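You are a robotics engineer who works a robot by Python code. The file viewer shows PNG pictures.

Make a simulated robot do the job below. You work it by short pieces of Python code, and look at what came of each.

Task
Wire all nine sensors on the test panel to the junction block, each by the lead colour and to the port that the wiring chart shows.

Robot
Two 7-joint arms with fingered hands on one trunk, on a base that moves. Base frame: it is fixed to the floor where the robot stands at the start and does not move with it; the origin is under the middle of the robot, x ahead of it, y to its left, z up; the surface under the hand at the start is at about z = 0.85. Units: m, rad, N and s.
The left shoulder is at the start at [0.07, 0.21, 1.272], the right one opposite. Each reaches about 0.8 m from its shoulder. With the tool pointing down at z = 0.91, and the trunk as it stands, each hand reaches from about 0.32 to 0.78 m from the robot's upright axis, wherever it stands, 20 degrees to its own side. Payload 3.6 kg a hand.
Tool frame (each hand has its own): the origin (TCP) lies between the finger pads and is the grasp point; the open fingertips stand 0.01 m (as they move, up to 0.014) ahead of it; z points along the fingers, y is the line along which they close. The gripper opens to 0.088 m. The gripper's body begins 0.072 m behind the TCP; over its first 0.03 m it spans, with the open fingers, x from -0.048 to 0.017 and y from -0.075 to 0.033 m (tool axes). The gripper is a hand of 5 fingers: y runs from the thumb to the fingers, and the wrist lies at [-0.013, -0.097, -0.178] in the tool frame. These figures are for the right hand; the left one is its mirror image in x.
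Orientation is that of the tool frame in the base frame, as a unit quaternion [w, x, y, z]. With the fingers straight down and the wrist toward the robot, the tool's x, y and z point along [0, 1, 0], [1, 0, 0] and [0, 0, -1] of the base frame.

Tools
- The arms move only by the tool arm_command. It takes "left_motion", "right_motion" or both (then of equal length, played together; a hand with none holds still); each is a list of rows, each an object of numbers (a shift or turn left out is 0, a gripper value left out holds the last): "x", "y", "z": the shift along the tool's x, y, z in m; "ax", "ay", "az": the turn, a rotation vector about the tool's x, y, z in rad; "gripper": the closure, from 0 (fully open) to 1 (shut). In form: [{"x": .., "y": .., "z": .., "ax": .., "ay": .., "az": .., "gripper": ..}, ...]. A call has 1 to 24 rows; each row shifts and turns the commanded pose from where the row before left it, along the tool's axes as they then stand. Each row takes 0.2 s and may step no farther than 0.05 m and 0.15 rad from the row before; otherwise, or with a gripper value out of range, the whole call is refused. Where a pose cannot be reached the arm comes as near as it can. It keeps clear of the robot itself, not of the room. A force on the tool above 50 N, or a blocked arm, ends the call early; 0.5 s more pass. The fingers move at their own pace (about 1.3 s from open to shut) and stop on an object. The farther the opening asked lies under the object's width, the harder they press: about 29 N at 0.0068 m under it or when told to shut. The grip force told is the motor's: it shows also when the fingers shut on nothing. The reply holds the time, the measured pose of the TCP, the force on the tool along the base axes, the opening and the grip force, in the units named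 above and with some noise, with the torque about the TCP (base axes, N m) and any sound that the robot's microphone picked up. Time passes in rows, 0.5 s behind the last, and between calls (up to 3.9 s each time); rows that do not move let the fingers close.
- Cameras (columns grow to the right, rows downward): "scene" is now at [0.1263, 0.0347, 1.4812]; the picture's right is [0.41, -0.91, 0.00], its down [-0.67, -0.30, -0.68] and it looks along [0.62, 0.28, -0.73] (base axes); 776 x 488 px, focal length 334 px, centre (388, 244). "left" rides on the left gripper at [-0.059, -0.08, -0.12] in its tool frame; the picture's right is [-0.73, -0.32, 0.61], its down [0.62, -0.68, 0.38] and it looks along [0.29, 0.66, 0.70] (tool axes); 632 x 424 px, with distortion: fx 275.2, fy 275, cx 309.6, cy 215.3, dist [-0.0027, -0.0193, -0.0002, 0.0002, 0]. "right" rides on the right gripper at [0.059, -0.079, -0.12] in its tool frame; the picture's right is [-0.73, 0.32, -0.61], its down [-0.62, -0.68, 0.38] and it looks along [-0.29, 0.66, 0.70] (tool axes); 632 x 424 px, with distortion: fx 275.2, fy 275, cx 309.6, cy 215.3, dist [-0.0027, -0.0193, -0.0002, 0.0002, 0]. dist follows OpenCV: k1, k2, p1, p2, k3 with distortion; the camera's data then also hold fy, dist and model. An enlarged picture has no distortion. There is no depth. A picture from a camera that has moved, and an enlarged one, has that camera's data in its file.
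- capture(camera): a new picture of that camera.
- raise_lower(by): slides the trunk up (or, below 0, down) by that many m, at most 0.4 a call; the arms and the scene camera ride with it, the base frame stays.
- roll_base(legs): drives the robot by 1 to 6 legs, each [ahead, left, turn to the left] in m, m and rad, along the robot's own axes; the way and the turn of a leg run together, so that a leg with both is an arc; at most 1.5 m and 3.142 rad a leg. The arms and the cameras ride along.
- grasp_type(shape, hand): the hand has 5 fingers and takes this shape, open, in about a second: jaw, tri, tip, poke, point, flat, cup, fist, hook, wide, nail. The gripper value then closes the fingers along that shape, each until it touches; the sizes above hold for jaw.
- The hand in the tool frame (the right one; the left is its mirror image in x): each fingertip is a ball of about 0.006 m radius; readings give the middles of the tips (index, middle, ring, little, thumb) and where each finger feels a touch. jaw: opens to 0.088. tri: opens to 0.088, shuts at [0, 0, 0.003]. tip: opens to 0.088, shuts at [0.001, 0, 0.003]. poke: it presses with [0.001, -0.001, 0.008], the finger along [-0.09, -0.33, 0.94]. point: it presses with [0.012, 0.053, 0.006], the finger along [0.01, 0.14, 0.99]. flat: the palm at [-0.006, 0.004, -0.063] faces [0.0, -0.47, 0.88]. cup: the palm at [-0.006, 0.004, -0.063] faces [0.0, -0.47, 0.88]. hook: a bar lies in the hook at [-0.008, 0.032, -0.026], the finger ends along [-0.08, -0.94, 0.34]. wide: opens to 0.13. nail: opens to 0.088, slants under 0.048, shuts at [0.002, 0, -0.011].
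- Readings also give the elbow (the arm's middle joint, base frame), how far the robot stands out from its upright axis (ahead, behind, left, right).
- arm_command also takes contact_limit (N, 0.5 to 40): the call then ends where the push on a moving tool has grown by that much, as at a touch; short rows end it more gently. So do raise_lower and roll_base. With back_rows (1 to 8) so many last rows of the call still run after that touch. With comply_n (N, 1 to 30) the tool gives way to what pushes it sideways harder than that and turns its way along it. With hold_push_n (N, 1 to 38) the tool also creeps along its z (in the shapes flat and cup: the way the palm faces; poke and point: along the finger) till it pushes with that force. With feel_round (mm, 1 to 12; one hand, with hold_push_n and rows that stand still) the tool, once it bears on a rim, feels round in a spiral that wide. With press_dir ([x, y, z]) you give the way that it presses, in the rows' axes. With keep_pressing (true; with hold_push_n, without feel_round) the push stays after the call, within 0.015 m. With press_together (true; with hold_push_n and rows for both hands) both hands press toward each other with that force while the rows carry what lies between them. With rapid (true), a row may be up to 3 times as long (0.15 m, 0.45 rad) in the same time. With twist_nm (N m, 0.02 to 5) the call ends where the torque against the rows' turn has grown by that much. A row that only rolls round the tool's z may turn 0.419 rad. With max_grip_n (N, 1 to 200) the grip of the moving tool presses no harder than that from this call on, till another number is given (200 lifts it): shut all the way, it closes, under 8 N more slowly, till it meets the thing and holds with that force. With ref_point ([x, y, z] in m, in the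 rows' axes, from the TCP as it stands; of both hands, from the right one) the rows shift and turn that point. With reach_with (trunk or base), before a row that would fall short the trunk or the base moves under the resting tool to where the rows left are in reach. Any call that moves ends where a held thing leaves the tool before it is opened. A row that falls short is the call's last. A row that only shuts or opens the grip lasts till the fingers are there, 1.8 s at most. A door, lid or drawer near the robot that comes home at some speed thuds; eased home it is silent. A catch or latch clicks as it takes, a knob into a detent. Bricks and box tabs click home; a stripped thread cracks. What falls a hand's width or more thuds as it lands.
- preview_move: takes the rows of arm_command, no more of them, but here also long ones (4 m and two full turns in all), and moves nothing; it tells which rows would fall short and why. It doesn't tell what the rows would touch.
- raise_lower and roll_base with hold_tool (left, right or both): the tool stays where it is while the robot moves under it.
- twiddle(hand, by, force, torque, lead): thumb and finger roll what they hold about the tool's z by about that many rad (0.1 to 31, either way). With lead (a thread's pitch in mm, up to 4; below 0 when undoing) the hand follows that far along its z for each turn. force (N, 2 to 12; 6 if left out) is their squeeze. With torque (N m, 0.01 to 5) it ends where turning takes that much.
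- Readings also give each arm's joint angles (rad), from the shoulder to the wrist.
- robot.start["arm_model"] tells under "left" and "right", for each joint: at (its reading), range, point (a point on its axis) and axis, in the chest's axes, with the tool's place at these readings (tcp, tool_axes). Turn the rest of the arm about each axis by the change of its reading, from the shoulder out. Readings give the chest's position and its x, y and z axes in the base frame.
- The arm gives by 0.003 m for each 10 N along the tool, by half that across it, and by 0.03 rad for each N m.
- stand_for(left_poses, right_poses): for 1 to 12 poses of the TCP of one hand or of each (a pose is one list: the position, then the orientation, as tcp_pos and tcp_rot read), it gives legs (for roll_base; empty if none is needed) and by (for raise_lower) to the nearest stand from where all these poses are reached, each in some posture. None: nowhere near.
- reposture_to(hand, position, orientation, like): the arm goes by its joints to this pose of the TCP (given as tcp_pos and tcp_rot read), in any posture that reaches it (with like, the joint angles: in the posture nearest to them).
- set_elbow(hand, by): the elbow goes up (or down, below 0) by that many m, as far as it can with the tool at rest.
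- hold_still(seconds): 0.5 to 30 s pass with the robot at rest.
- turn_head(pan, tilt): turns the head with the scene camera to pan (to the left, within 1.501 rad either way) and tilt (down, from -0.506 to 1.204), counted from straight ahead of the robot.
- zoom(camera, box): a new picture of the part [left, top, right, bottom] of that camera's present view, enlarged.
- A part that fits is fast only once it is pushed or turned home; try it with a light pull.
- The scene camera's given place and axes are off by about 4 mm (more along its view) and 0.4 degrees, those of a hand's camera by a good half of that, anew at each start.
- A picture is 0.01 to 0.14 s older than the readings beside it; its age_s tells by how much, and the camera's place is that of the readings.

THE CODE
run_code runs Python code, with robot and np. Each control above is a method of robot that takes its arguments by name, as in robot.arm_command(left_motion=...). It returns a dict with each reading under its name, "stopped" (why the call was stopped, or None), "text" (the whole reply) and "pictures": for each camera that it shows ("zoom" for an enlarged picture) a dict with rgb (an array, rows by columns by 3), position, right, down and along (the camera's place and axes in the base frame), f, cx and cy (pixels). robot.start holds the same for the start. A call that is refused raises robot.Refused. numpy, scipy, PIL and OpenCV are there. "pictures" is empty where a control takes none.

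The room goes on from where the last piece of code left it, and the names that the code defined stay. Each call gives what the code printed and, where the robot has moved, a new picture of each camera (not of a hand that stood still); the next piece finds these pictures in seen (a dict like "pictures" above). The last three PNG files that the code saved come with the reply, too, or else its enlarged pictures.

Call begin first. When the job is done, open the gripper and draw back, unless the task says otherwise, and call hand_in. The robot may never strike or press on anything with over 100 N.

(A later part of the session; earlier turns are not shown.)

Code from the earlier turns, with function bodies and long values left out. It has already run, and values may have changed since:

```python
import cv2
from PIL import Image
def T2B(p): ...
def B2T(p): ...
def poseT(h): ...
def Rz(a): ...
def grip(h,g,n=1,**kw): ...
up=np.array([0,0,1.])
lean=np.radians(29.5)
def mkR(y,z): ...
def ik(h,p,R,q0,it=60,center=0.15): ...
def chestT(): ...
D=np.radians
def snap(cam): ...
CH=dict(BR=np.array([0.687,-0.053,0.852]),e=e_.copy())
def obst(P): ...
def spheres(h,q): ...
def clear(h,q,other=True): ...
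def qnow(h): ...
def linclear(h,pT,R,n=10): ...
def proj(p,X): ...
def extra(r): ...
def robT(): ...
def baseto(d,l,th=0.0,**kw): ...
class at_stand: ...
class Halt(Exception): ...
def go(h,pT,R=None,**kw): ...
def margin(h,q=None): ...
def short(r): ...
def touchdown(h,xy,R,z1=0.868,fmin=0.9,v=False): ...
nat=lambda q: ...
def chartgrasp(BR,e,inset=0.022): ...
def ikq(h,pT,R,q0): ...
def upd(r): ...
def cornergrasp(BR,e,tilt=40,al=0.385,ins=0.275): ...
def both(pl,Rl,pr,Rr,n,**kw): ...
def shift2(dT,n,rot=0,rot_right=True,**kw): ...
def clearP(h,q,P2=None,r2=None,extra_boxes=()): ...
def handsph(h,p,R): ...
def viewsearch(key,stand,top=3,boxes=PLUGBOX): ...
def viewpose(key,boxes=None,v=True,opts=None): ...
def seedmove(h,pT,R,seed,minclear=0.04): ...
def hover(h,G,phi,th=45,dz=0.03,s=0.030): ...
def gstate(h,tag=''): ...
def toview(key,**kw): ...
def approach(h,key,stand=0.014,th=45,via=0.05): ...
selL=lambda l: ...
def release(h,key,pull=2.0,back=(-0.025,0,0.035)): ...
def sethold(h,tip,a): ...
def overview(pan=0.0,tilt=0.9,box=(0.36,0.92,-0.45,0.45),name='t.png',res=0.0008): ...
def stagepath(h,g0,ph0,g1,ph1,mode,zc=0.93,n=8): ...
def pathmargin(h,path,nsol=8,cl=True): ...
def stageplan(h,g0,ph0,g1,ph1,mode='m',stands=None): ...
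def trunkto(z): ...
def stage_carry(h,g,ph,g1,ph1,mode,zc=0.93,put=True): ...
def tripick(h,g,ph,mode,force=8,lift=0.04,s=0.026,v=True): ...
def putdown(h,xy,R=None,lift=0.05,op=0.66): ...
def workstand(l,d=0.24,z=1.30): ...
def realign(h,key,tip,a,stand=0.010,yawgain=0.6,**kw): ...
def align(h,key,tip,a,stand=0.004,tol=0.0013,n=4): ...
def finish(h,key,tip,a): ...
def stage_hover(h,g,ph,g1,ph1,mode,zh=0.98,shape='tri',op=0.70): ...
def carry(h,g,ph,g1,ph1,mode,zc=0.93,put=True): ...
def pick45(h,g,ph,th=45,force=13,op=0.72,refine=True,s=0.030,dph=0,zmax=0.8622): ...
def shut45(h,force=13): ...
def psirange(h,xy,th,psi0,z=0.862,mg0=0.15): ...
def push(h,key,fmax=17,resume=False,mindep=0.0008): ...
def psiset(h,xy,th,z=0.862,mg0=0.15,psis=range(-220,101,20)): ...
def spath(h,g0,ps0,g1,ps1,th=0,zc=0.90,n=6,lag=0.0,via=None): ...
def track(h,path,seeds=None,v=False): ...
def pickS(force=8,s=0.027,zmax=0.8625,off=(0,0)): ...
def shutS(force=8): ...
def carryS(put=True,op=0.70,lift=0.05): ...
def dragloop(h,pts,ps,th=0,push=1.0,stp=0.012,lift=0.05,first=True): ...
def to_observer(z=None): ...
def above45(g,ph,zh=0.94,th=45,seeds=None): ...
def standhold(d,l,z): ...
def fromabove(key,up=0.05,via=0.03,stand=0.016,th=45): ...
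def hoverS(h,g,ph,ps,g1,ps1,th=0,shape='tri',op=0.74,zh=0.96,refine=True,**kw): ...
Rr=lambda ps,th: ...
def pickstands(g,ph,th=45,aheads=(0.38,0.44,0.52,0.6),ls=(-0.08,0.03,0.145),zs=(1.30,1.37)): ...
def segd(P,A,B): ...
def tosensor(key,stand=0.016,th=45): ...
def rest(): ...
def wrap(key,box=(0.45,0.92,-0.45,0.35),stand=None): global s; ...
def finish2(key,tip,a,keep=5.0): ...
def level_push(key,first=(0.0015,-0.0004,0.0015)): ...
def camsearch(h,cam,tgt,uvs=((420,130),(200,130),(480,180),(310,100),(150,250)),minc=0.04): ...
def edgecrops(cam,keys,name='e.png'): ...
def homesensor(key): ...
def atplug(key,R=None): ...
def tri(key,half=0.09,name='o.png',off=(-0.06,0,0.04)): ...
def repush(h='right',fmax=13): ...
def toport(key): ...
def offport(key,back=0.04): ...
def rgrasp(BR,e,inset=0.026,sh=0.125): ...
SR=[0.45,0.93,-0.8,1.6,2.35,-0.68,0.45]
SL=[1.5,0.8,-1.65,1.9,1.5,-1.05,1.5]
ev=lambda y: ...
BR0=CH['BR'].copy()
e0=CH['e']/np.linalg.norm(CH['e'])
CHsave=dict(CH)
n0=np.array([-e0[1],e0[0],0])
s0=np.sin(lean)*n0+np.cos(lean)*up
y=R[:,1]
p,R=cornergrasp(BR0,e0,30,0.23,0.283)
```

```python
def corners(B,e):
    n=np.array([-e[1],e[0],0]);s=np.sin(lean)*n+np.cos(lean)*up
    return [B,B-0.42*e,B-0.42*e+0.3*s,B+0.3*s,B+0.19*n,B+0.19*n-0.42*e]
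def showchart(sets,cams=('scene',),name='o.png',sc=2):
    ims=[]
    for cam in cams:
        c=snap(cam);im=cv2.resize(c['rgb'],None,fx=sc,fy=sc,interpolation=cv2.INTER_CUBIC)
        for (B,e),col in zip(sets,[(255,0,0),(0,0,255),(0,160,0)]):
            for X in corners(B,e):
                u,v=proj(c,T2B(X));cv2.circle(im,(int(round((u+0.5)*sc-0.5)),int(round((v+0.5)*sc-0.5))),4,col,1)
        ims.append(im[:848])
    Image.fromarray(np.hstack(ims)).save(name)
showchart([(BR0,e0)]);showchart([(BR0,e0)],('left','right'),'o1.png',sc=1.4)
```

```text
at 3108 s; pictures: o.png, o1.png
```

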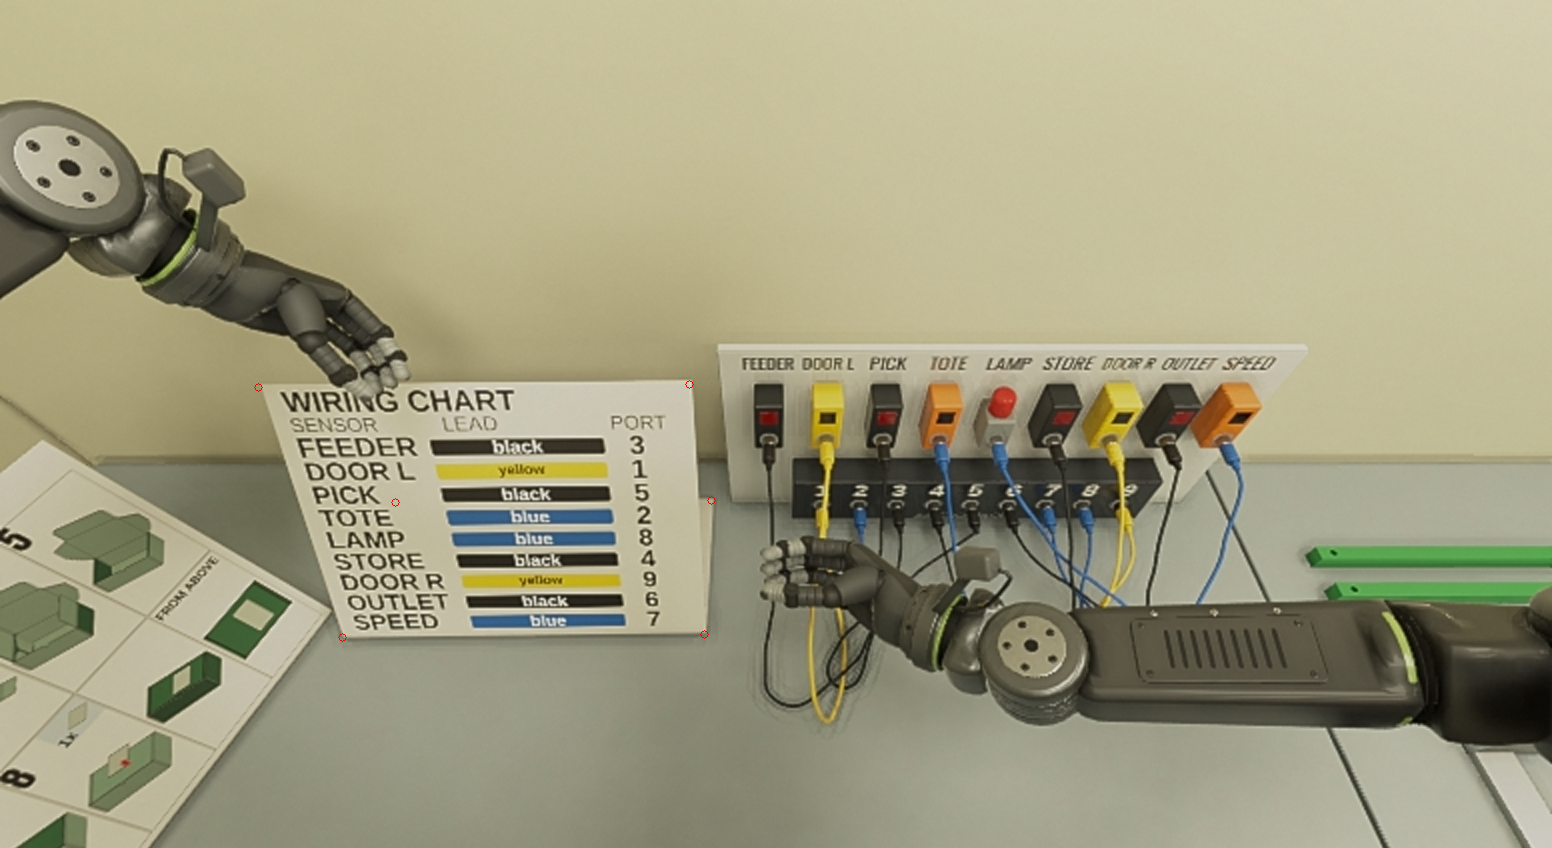

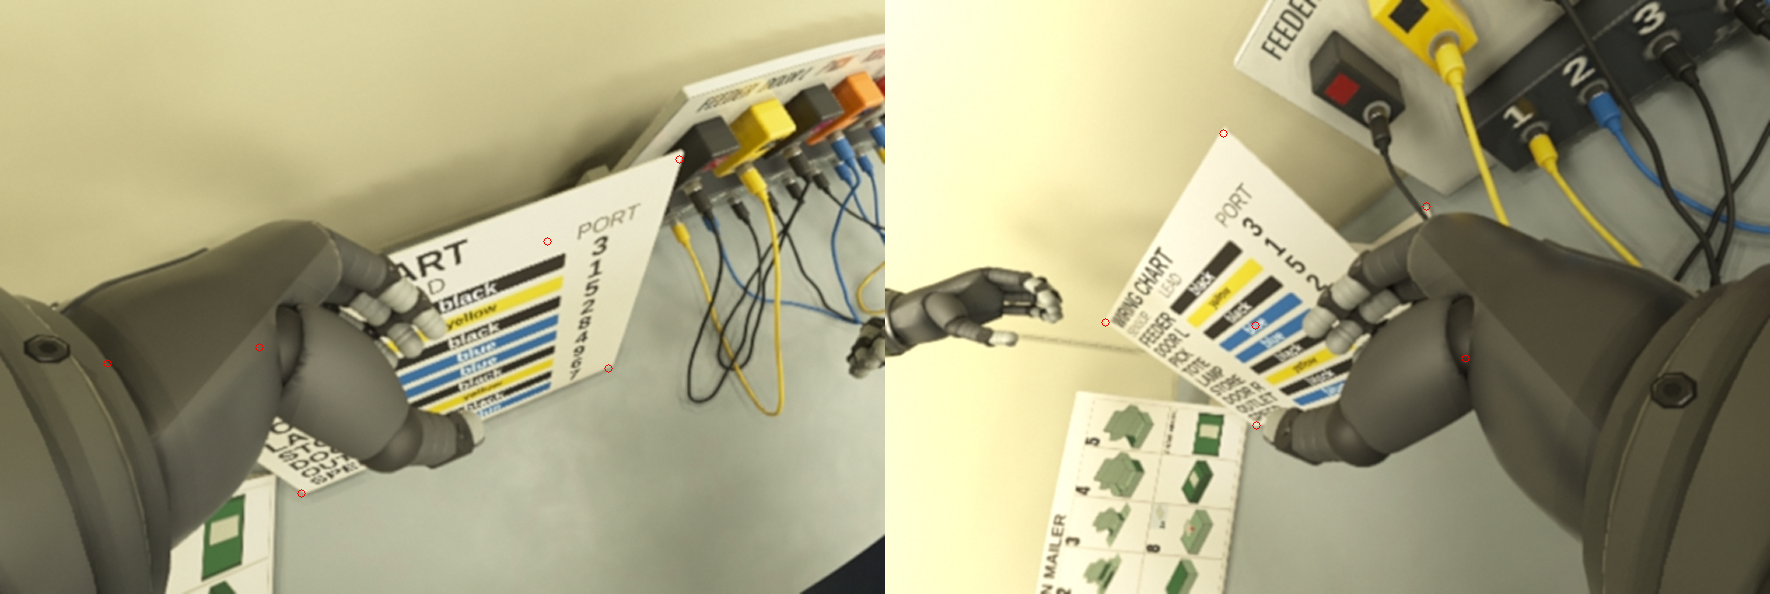

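```python
pl,Rl=cornergrasp(BR0,e0,30,0.23,0.283)
print(linclear('left',pl+0.045*s0,Rl))
go('left',pl+0.045*s0+[-0.01,0,0.015],Rl,step=0.015);go('left',pl+0.04*s0,Rl,step=0.01,contact_limit=3)
go('left',pl,Rl,step=0.006,contact_limit=2.5)
pr,Rr_=rgrasp(BR0,e0,-0.02);y=Rr_[:,1]
go('right',pr-0.09*y,Rr_,step=0.015,contact_limit=3)
go('right',pr,Rr_,step=0.006,contact_limit=2.5)
r=upd(robot.hold_still(seconds=0.5))
for h in ('left','right'): print(h,poseT(h)[0],B2T(r[h+'_mean force']).round(1),r.get(h+'_touch'),margin(h))
tri('FEEDER',0.14,off=(-0.08,0.03,-0.04))
```

```text
((0.011, 'wall'), np.float64(0.17), np.float64(0.0), array([ 1.4 ,  0.81, -1.5 ,  0.9 ,  1.92, -1.24,  0.31]))
left [0.8788 0.4646 1.0972] [-0.1 -0.1 -0.3] None 0.2657200000000002
right [0.8066 0.213  0.9612] [-0.5 -0.1  0.5] None 0.75763
at 3124 s; pictures: scene, right, left, o.png
```

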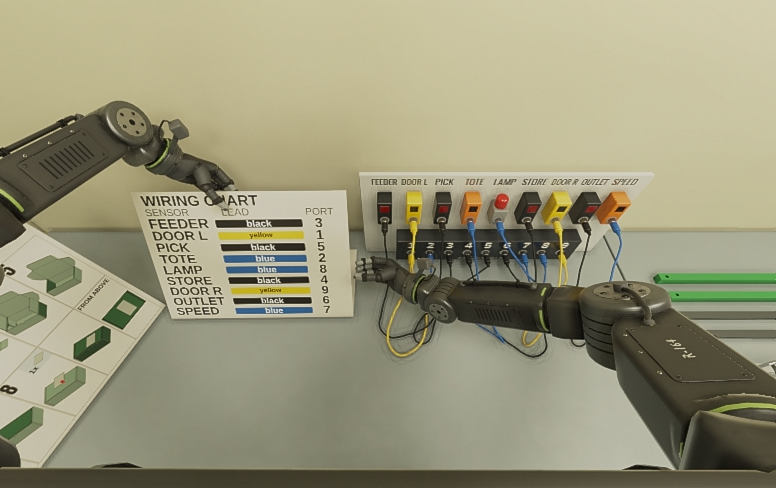

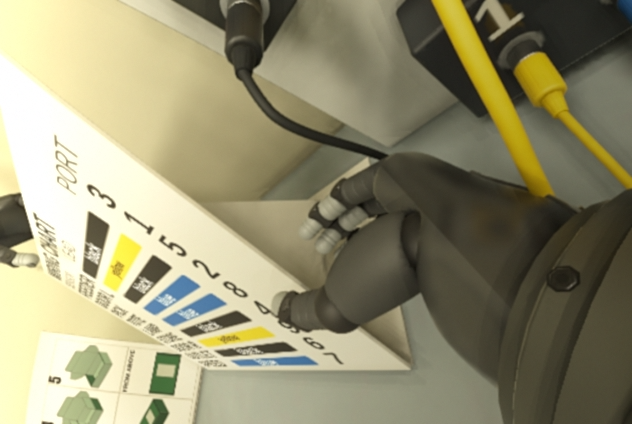

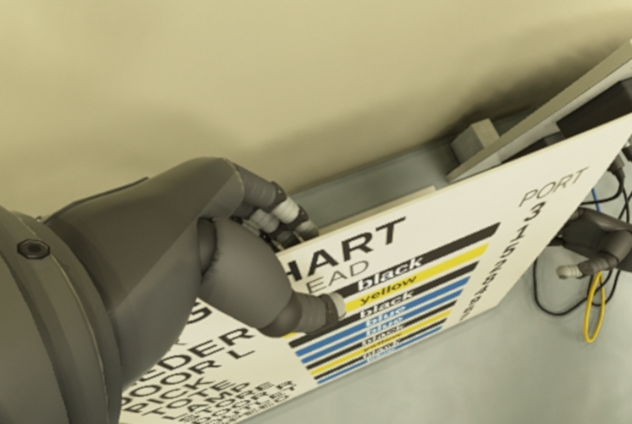

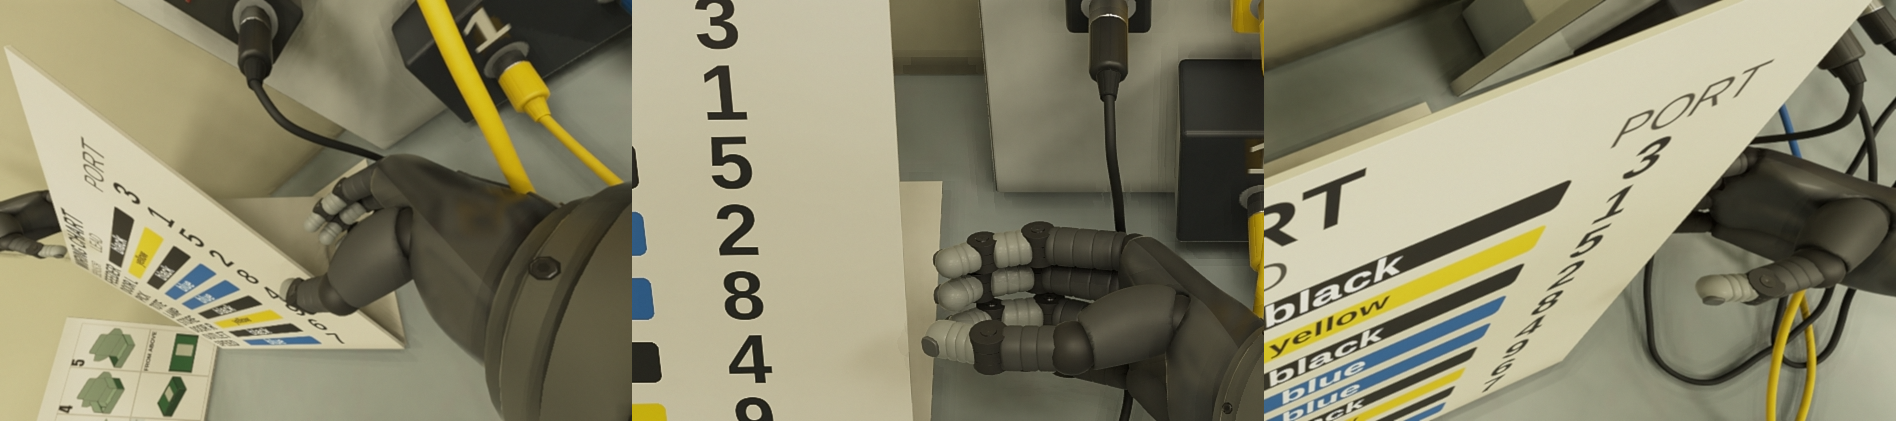

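```python
pr,Rr_=rgrasp(BR0,e0,0.026)
go('right',pr,Rr_,step=0.006,contact_limit=2.5)
r=upd(robot.arm_command(left_motion=[dict(gripper=1.0)]*5,right_motion=[dict(gripper=1.0)]*5,max_grip_n=6))
grip('left',1.0,3,max_grip_n=15);grip('right',1.0,3,max_grip_n=22)
r=upd(robot.hold_still(seconds=0.6))
for h in ('left','right'): print(h,poseT(h)[0],B2T(r[h+'_mean force']).round(1),r[h+'_width'],r[h+'_gripper_force'],r.get(h+'_touch'))
```

```text
left [0.879  0.4644 1.0969] [-0.6 -0.9  0.1] 0.0 14.9 [[-0.0051, -0.0005, 0.0041], [0.0088, -0.0014, 0.0019], [0.023, -0.0012, 0.0007], [0.0359, -0.0009, -0.0096], [0.0003, -0.0046, 0.0028]]
right [0.8054 0.2594 0.9587] [-0.1  1.1  0.6] 0.0 21.9 [[0.0034, 0.0003, 0.003], [-0.0082, 0.0005, 0.0024], [-0.0222, -0.0009, -0.0006], [-0.0352, 0.0002, -0.0109], [-0.0001, -0.0029, 0.0032]]
at 3132 s; pictures: scene, right, left
```

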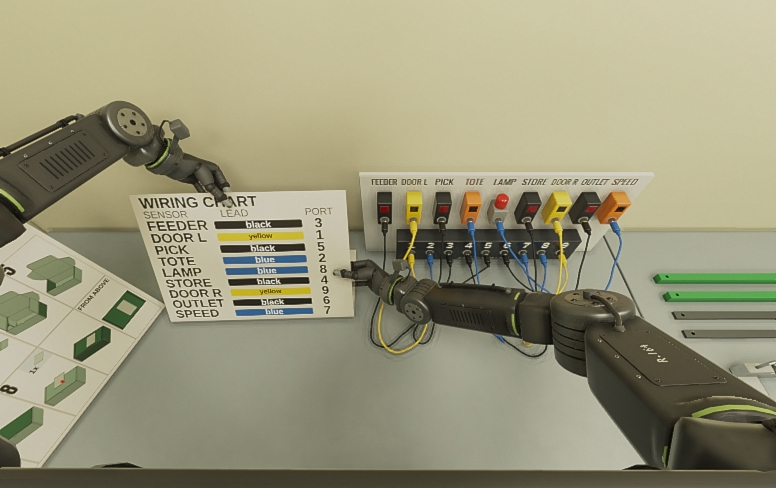

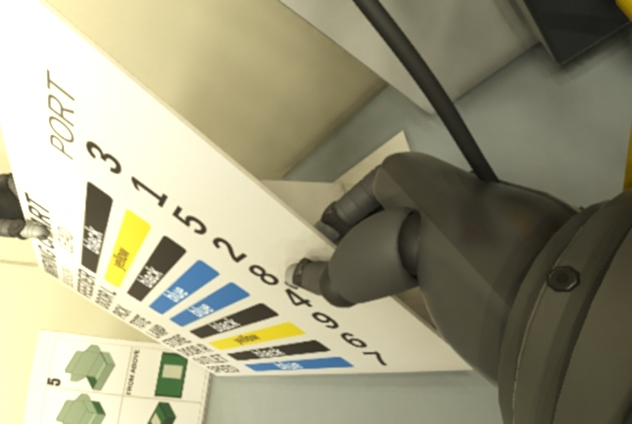

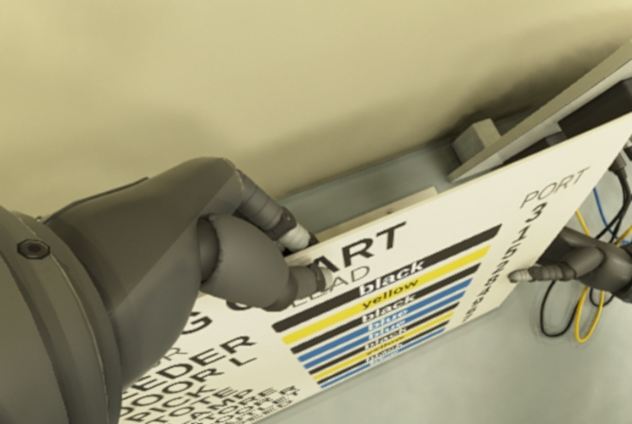

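```python
shift2(np.array([-0.02,0,0.002]),4,contact_limit=8)
shift2(np.array([-0.04,0,0.0]),6,contact_limit=8)
def chartnow():
    pr,pl=poseT('right')[0],poseT('left')[0]
    v0=(cornergrasp(BR0,e0,30,0.23,0.283)[0]-rgrasp(BR0,e0)[0])[:2];v=(pl-pr)[:2]
    a=np.arctan2(v[1],v[0])-np.arctan2(v0[1],v0[0]);e=Rz(a)@e0
    B=pr-(rgrasp(np.zeros(3),e)[0]);B[2]=0.852;CH['BR']=B;CH['e']=e
    print('chart BR',B[:2].round(3),'yaw',np.degrees(np.arctan2(e[0],-e[1])).round(1));return B,e
showchart([chartnow()])
```

```text
L [0.8587 0.4635 1.1   ] [-0.3  0.2 -1.8] R [0.7858 0.2591 0.9616] [ 0.4 -0.1  0.2] 0.29 0.73
L [0.8177 0.4639 1.099 ] [-0.5  1.  -1.4] R [0.7445 0.2589 0.9621] [ 0.1 -0.7 -0.2] 0.34 0.78
chart BR [0.682 0.232] yaw 1.2
at 3138 s; pictures: scene, right, left, o.png
```

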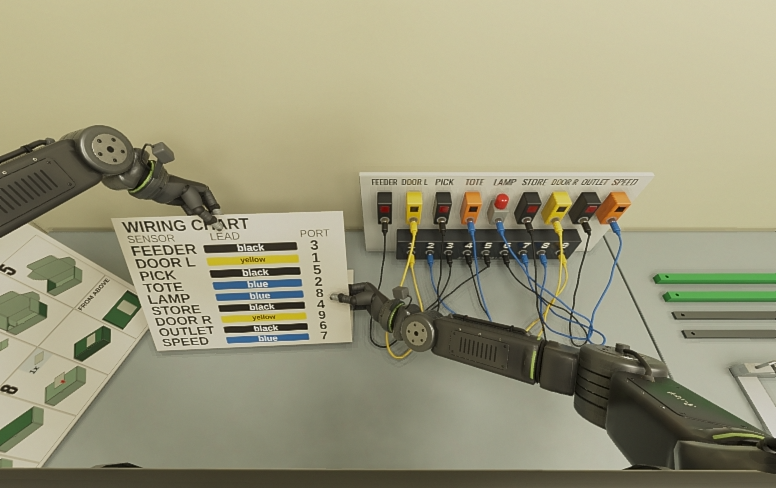

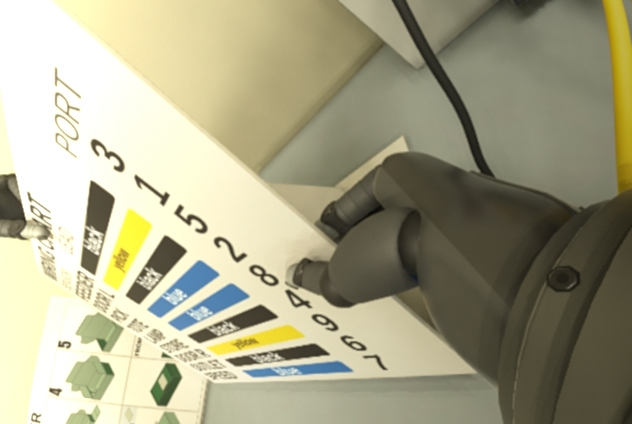

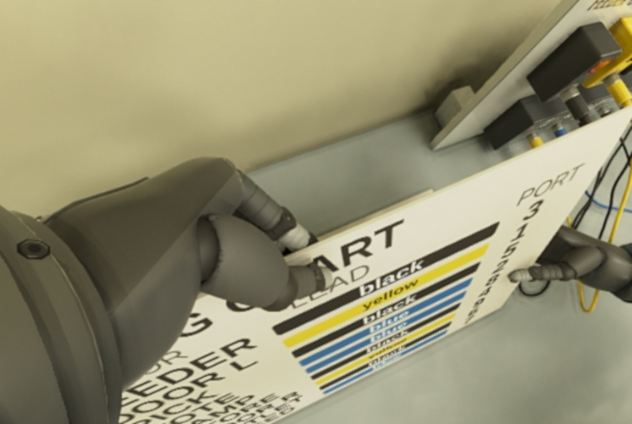

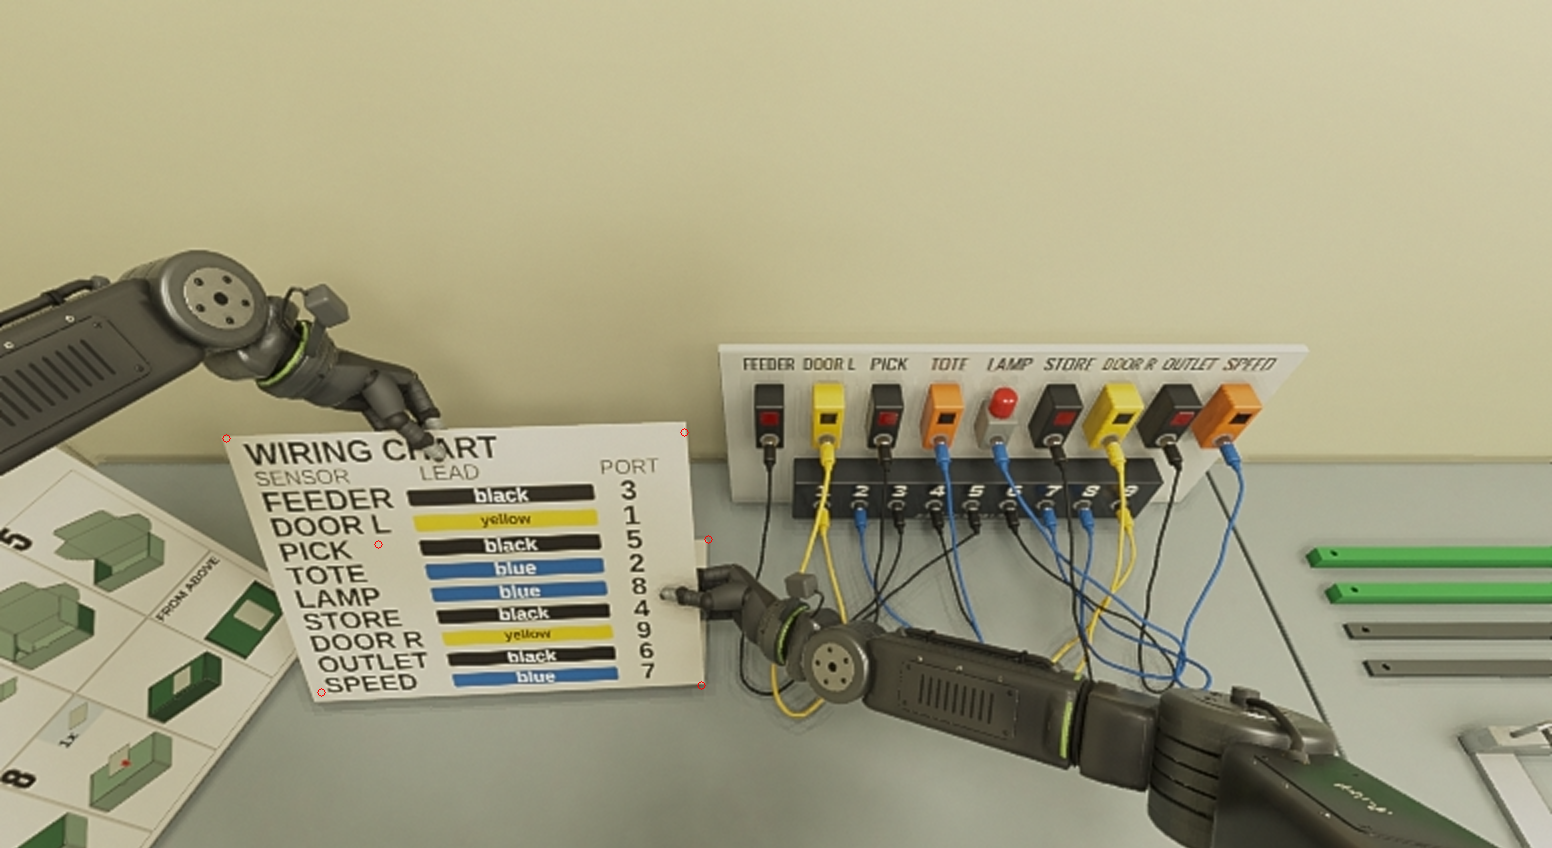

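```python
def rollchart(dd,dl=0.0,lim=8):
    c=robT();v=Rz(-c[2])@np.array([dd,dl,0])
    r=upd(robot.roll_base(legs=[[float(v[0]),float(v[1]),0.0]],contact_limit=lim));print('base',robT(),r['stopped'],extra(r))
    st=r['stopped'];r=upd(robot.hold_still(seconds=0.5))
    print('L',poseT('left')[0],B2T(r['left_mean force']).round(1),'R',poseT('right')[0],B2T(r['right_mean force']).round(1))
    chartnow()
    if st: raise Halt(st)
rollchart(-0.12)
rollchart(-0.10)
showchart([(CH['BR'],CH['e'])])
```

```text
base [0.1819 0.1519 0.004 ] None {}
L [0.6999 0.464  1.0998] [-0.2  1.3 -1.2] R [0.6252 0.2599 0.9616] [-0.1 -1.6 -1. ]
chart BR [0.563 0.233] yaw 0.8
base [0.076  0.1514 0.    ] None {}
L [0.5994 0.4648 1.1008] [-0.3  1.2 -1.3] R [0.5246 0.2592 0.9625] [ 0.1 -1.3 -0.3]
chart BR [0.462 0.232] yaw 0.9
at 3144 s; pictures: scene, right, left, o.png
```

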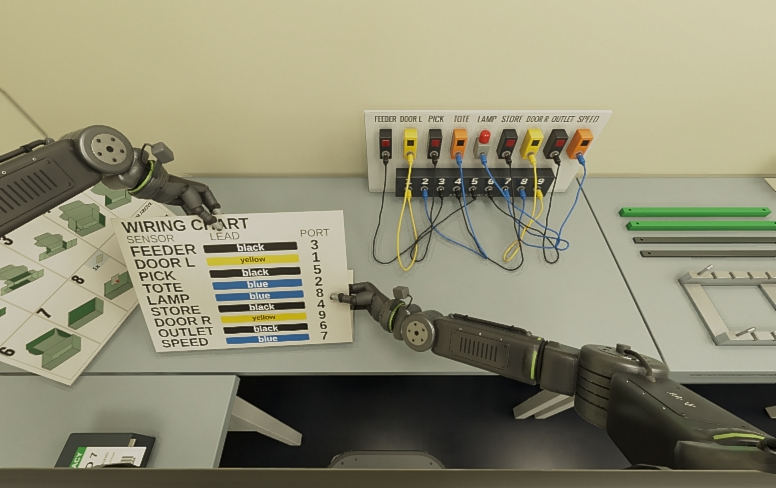

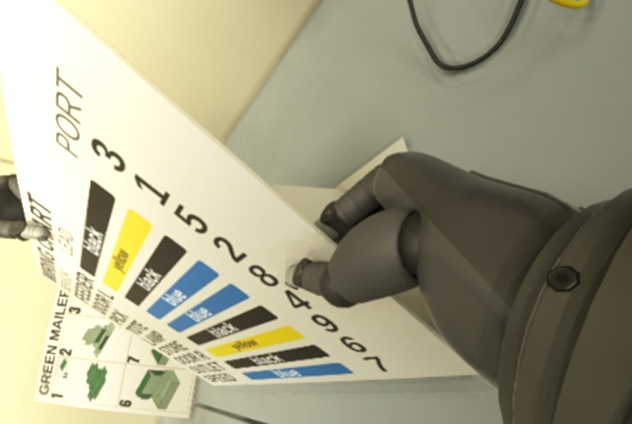

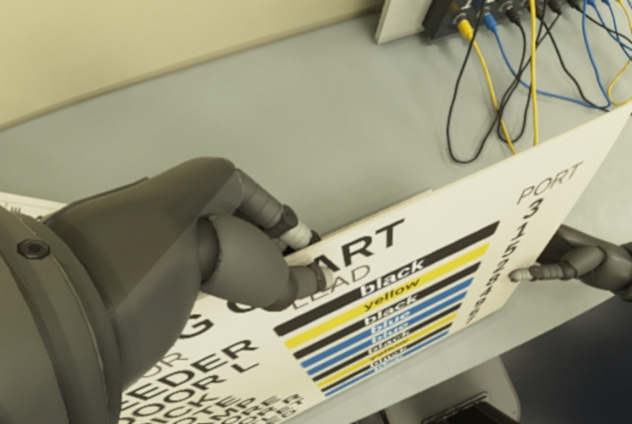

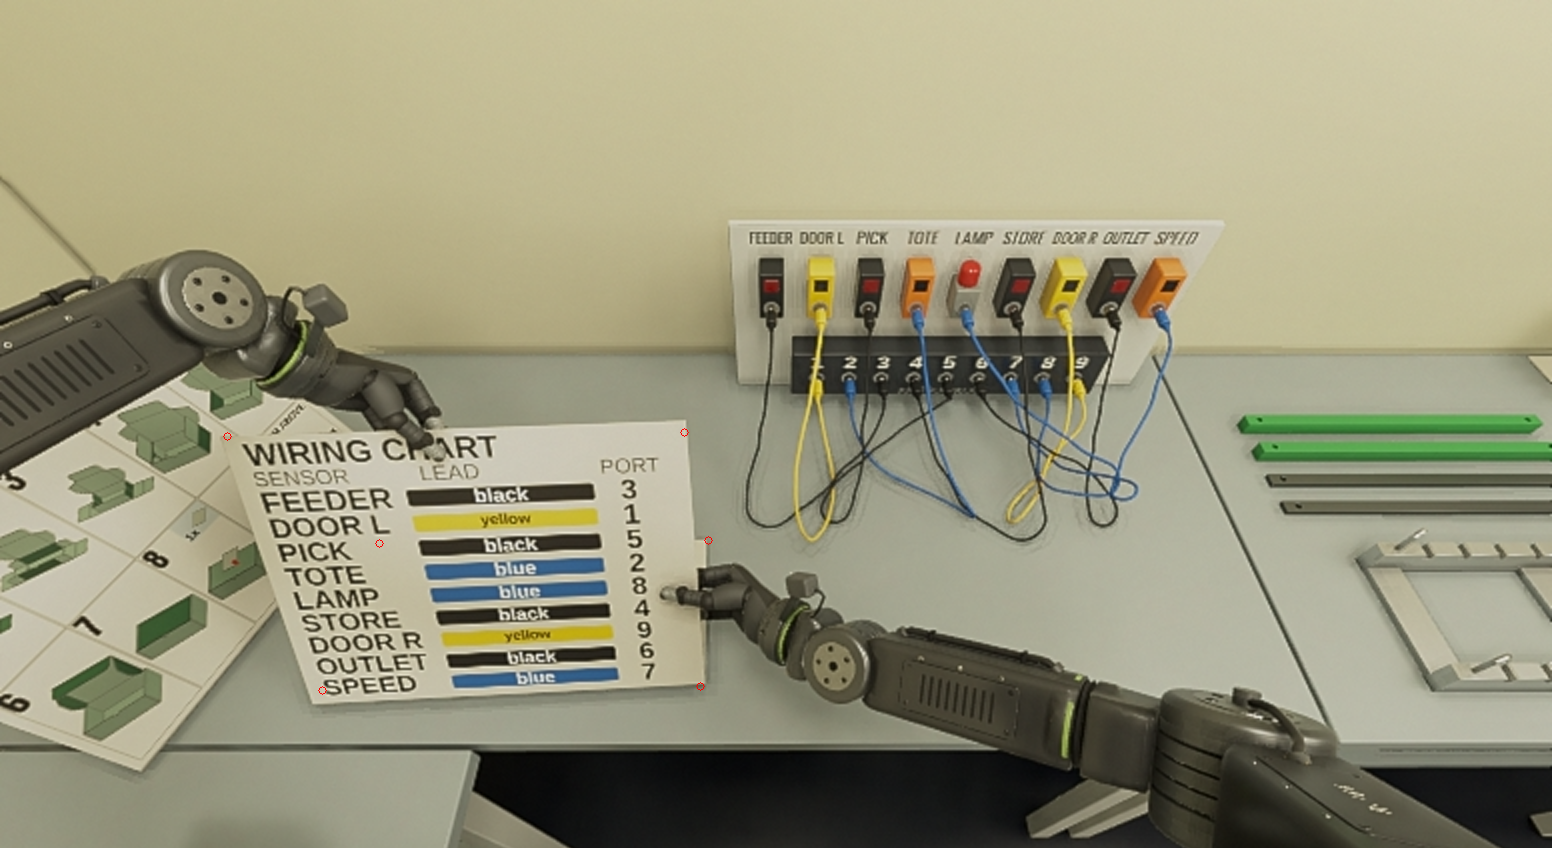

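```python
shift2(np.array([-0.016,-0.03,-0.001]),5,contact_limit=8)
for i in range(2): shift2(np.array([0,-0.065,0.0]),9,contact_limit=8)
showchart([chartnow()])
```

```text
L [0.5841 0.4343 1.0997] [-0.4  0.  -2.1] R [0.51   0.2289 0.9625] [ 1.  -0.4  0.3] 0.38 0.88
L [0.584  0.3694 1.1003] [-0.5  1.4 -0.5] R [0.5098 0.165  0.9633] [ 0.5 -1.4 -0.4] 0.41 0.94
L [0.5854 0.3046 1.0974] [-0.1  0.8 -1.7] R [0.51   0.0993 0.961 ] [-0.1 -0.   1.2] 0.43 0.79
chart BR [0.447 0.073] yaw 0.7
at 3155 s; pictures: scene, right, left, o.png
```

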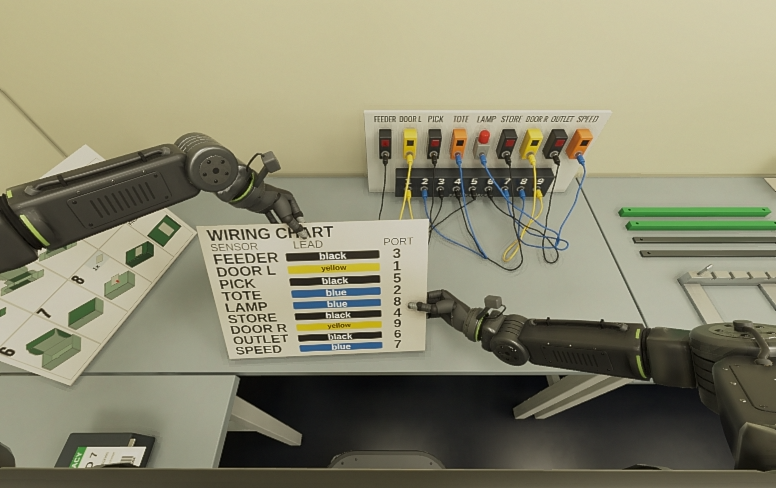

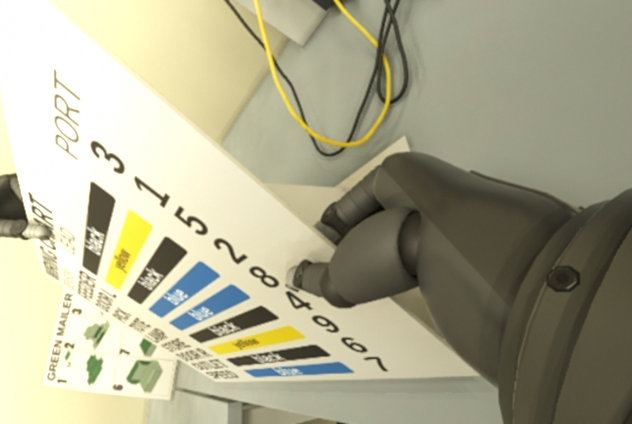

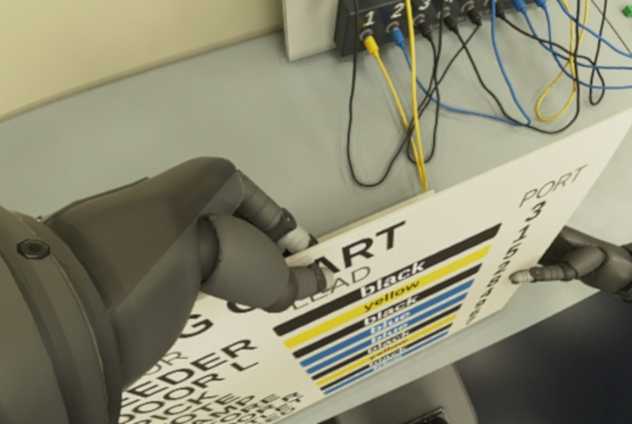

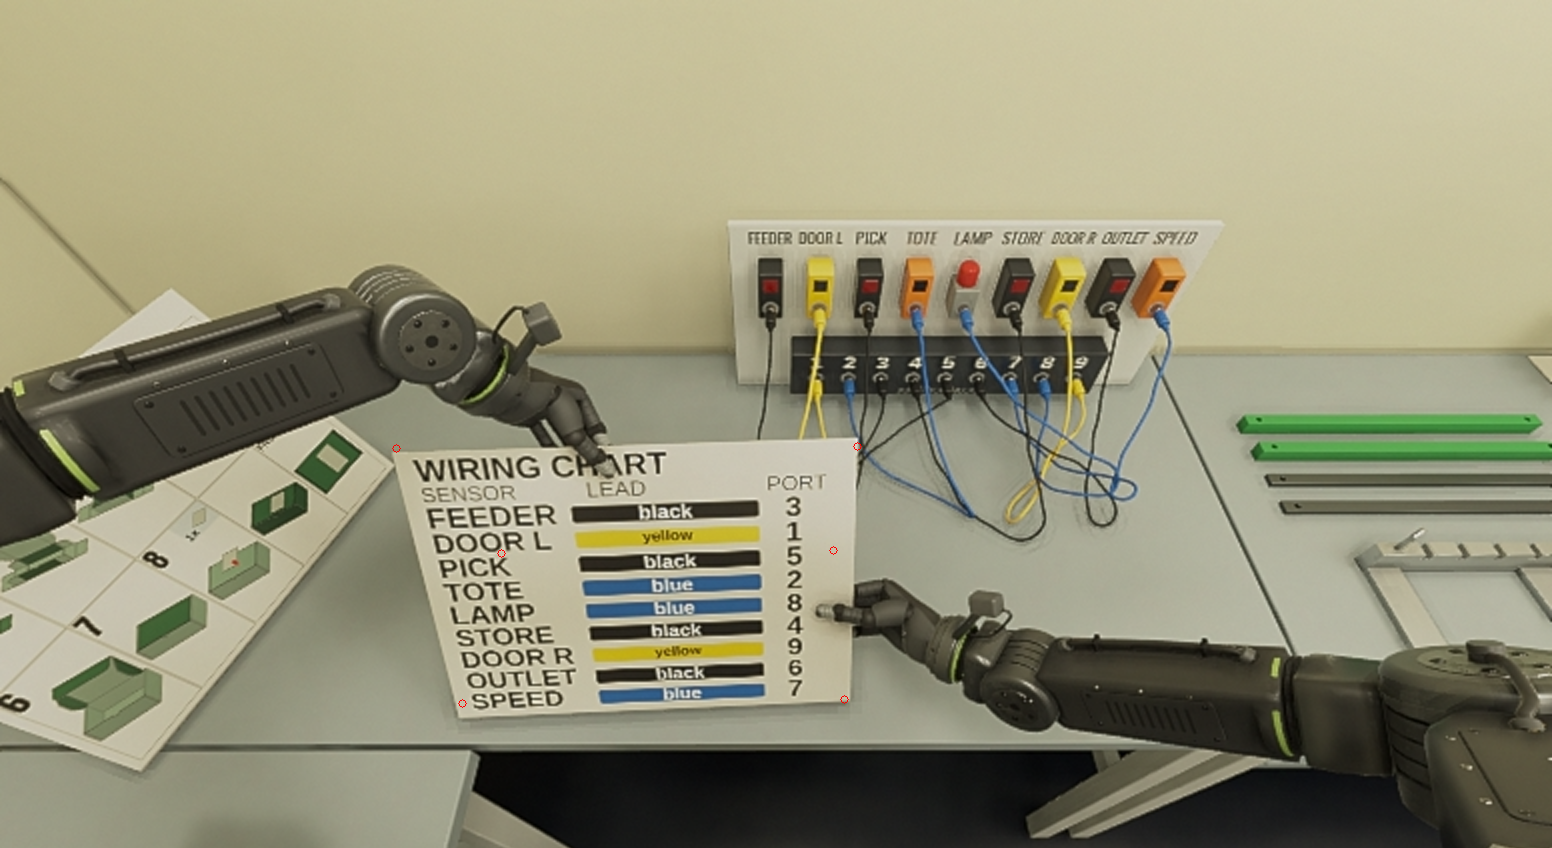

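```python
for i in range(2): shift2(np.array([0,-0.063,0.0]),9,contact_limit=8)
chartnow()
print(Rz(0.1)@np.array([0,1,0]))
rollchart(0.05,lim=6)
showchart([(CH['BR'],CH['e']),(np.array([0.690,-0.066,0.852]),np.array([0.226,-0.974,0]))])
```

```text
L [0.5832 0.2415 1.0997] [-0.4  0.3 -1.5] R [0.5085 0.0366 0.9615] [0.5 0.5 0.9] 0.43 0.67
L [0.5817 0.1789 1.0985] [-0.2  0.6 -1.7] R [ 0.5091 -0.0281  0.9617] [ 0.2 -0.  -0.4] 0.43 0.55
chart BR [ 0.447 -0.056] yaw 1.6
[-0.0998  0.995   0.    ]
base [0.1286 0.1483 0.004 ] None {}
L [0.6326 0.1788 1.0989] [-0.1  1.  -2. ] R [ 0.5594 -0.0273  0.962 ] [-0.1 -0.8  0.2]
chart BR [ 0.497 -0.055] yaw 1.3
at 3164 s; pictures: scene, right, left, o.png
```

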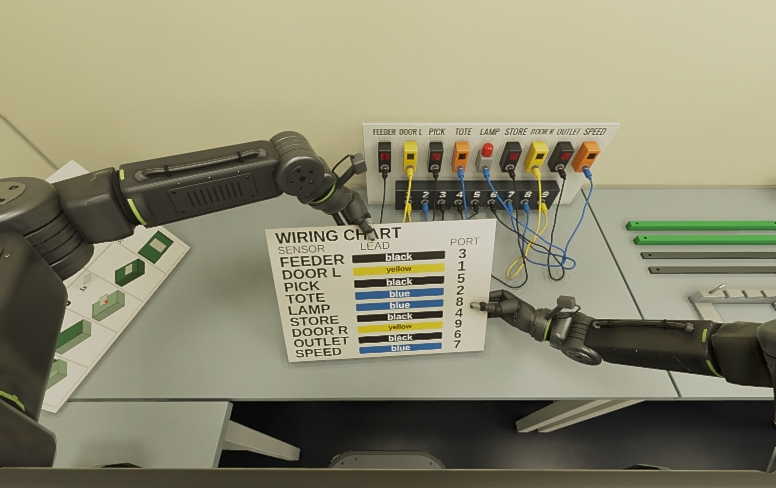

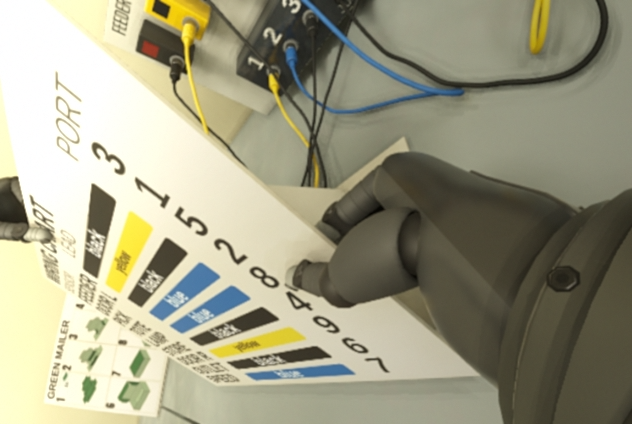

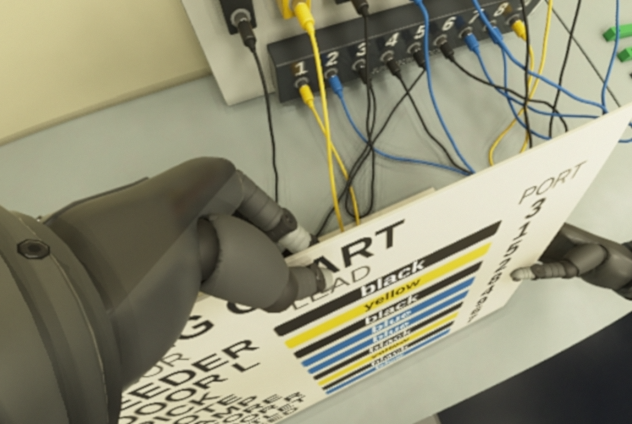

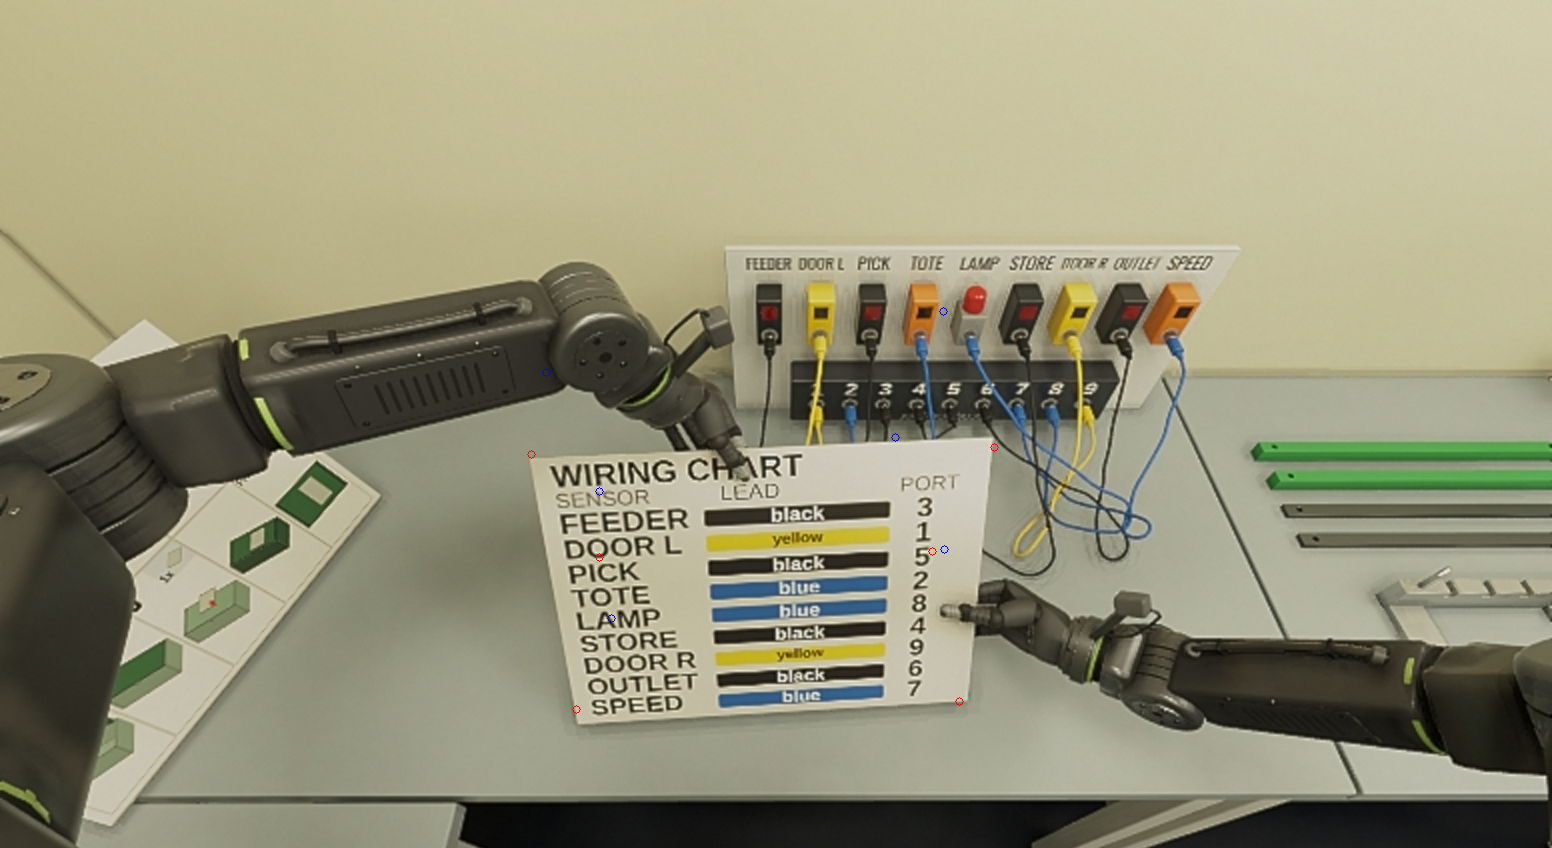

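```python
z=robot.zoom(camera='right',box=[240,90,450,231])['pictures']['zoom'];Image.fromarray(z['rgb']).resize((1264,848),Image.LANCZOS).save('z0.png')
z=robot.zoom(camera='left',box=[260,120,470,261])['pictures']['zoom'];Image.fromarray(z['rgb']).resize((1264,848),Image.LANCZOS).save('z1.png')
c=snap('right');print(B2T(c['position']).round(3))
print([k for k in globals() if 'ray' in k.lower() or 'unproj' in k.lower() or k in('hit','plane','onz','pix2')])
```

```text
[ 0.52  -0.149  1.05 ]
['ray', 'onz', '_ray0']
at 3164 s; pictures: z0.png, z1.png
```

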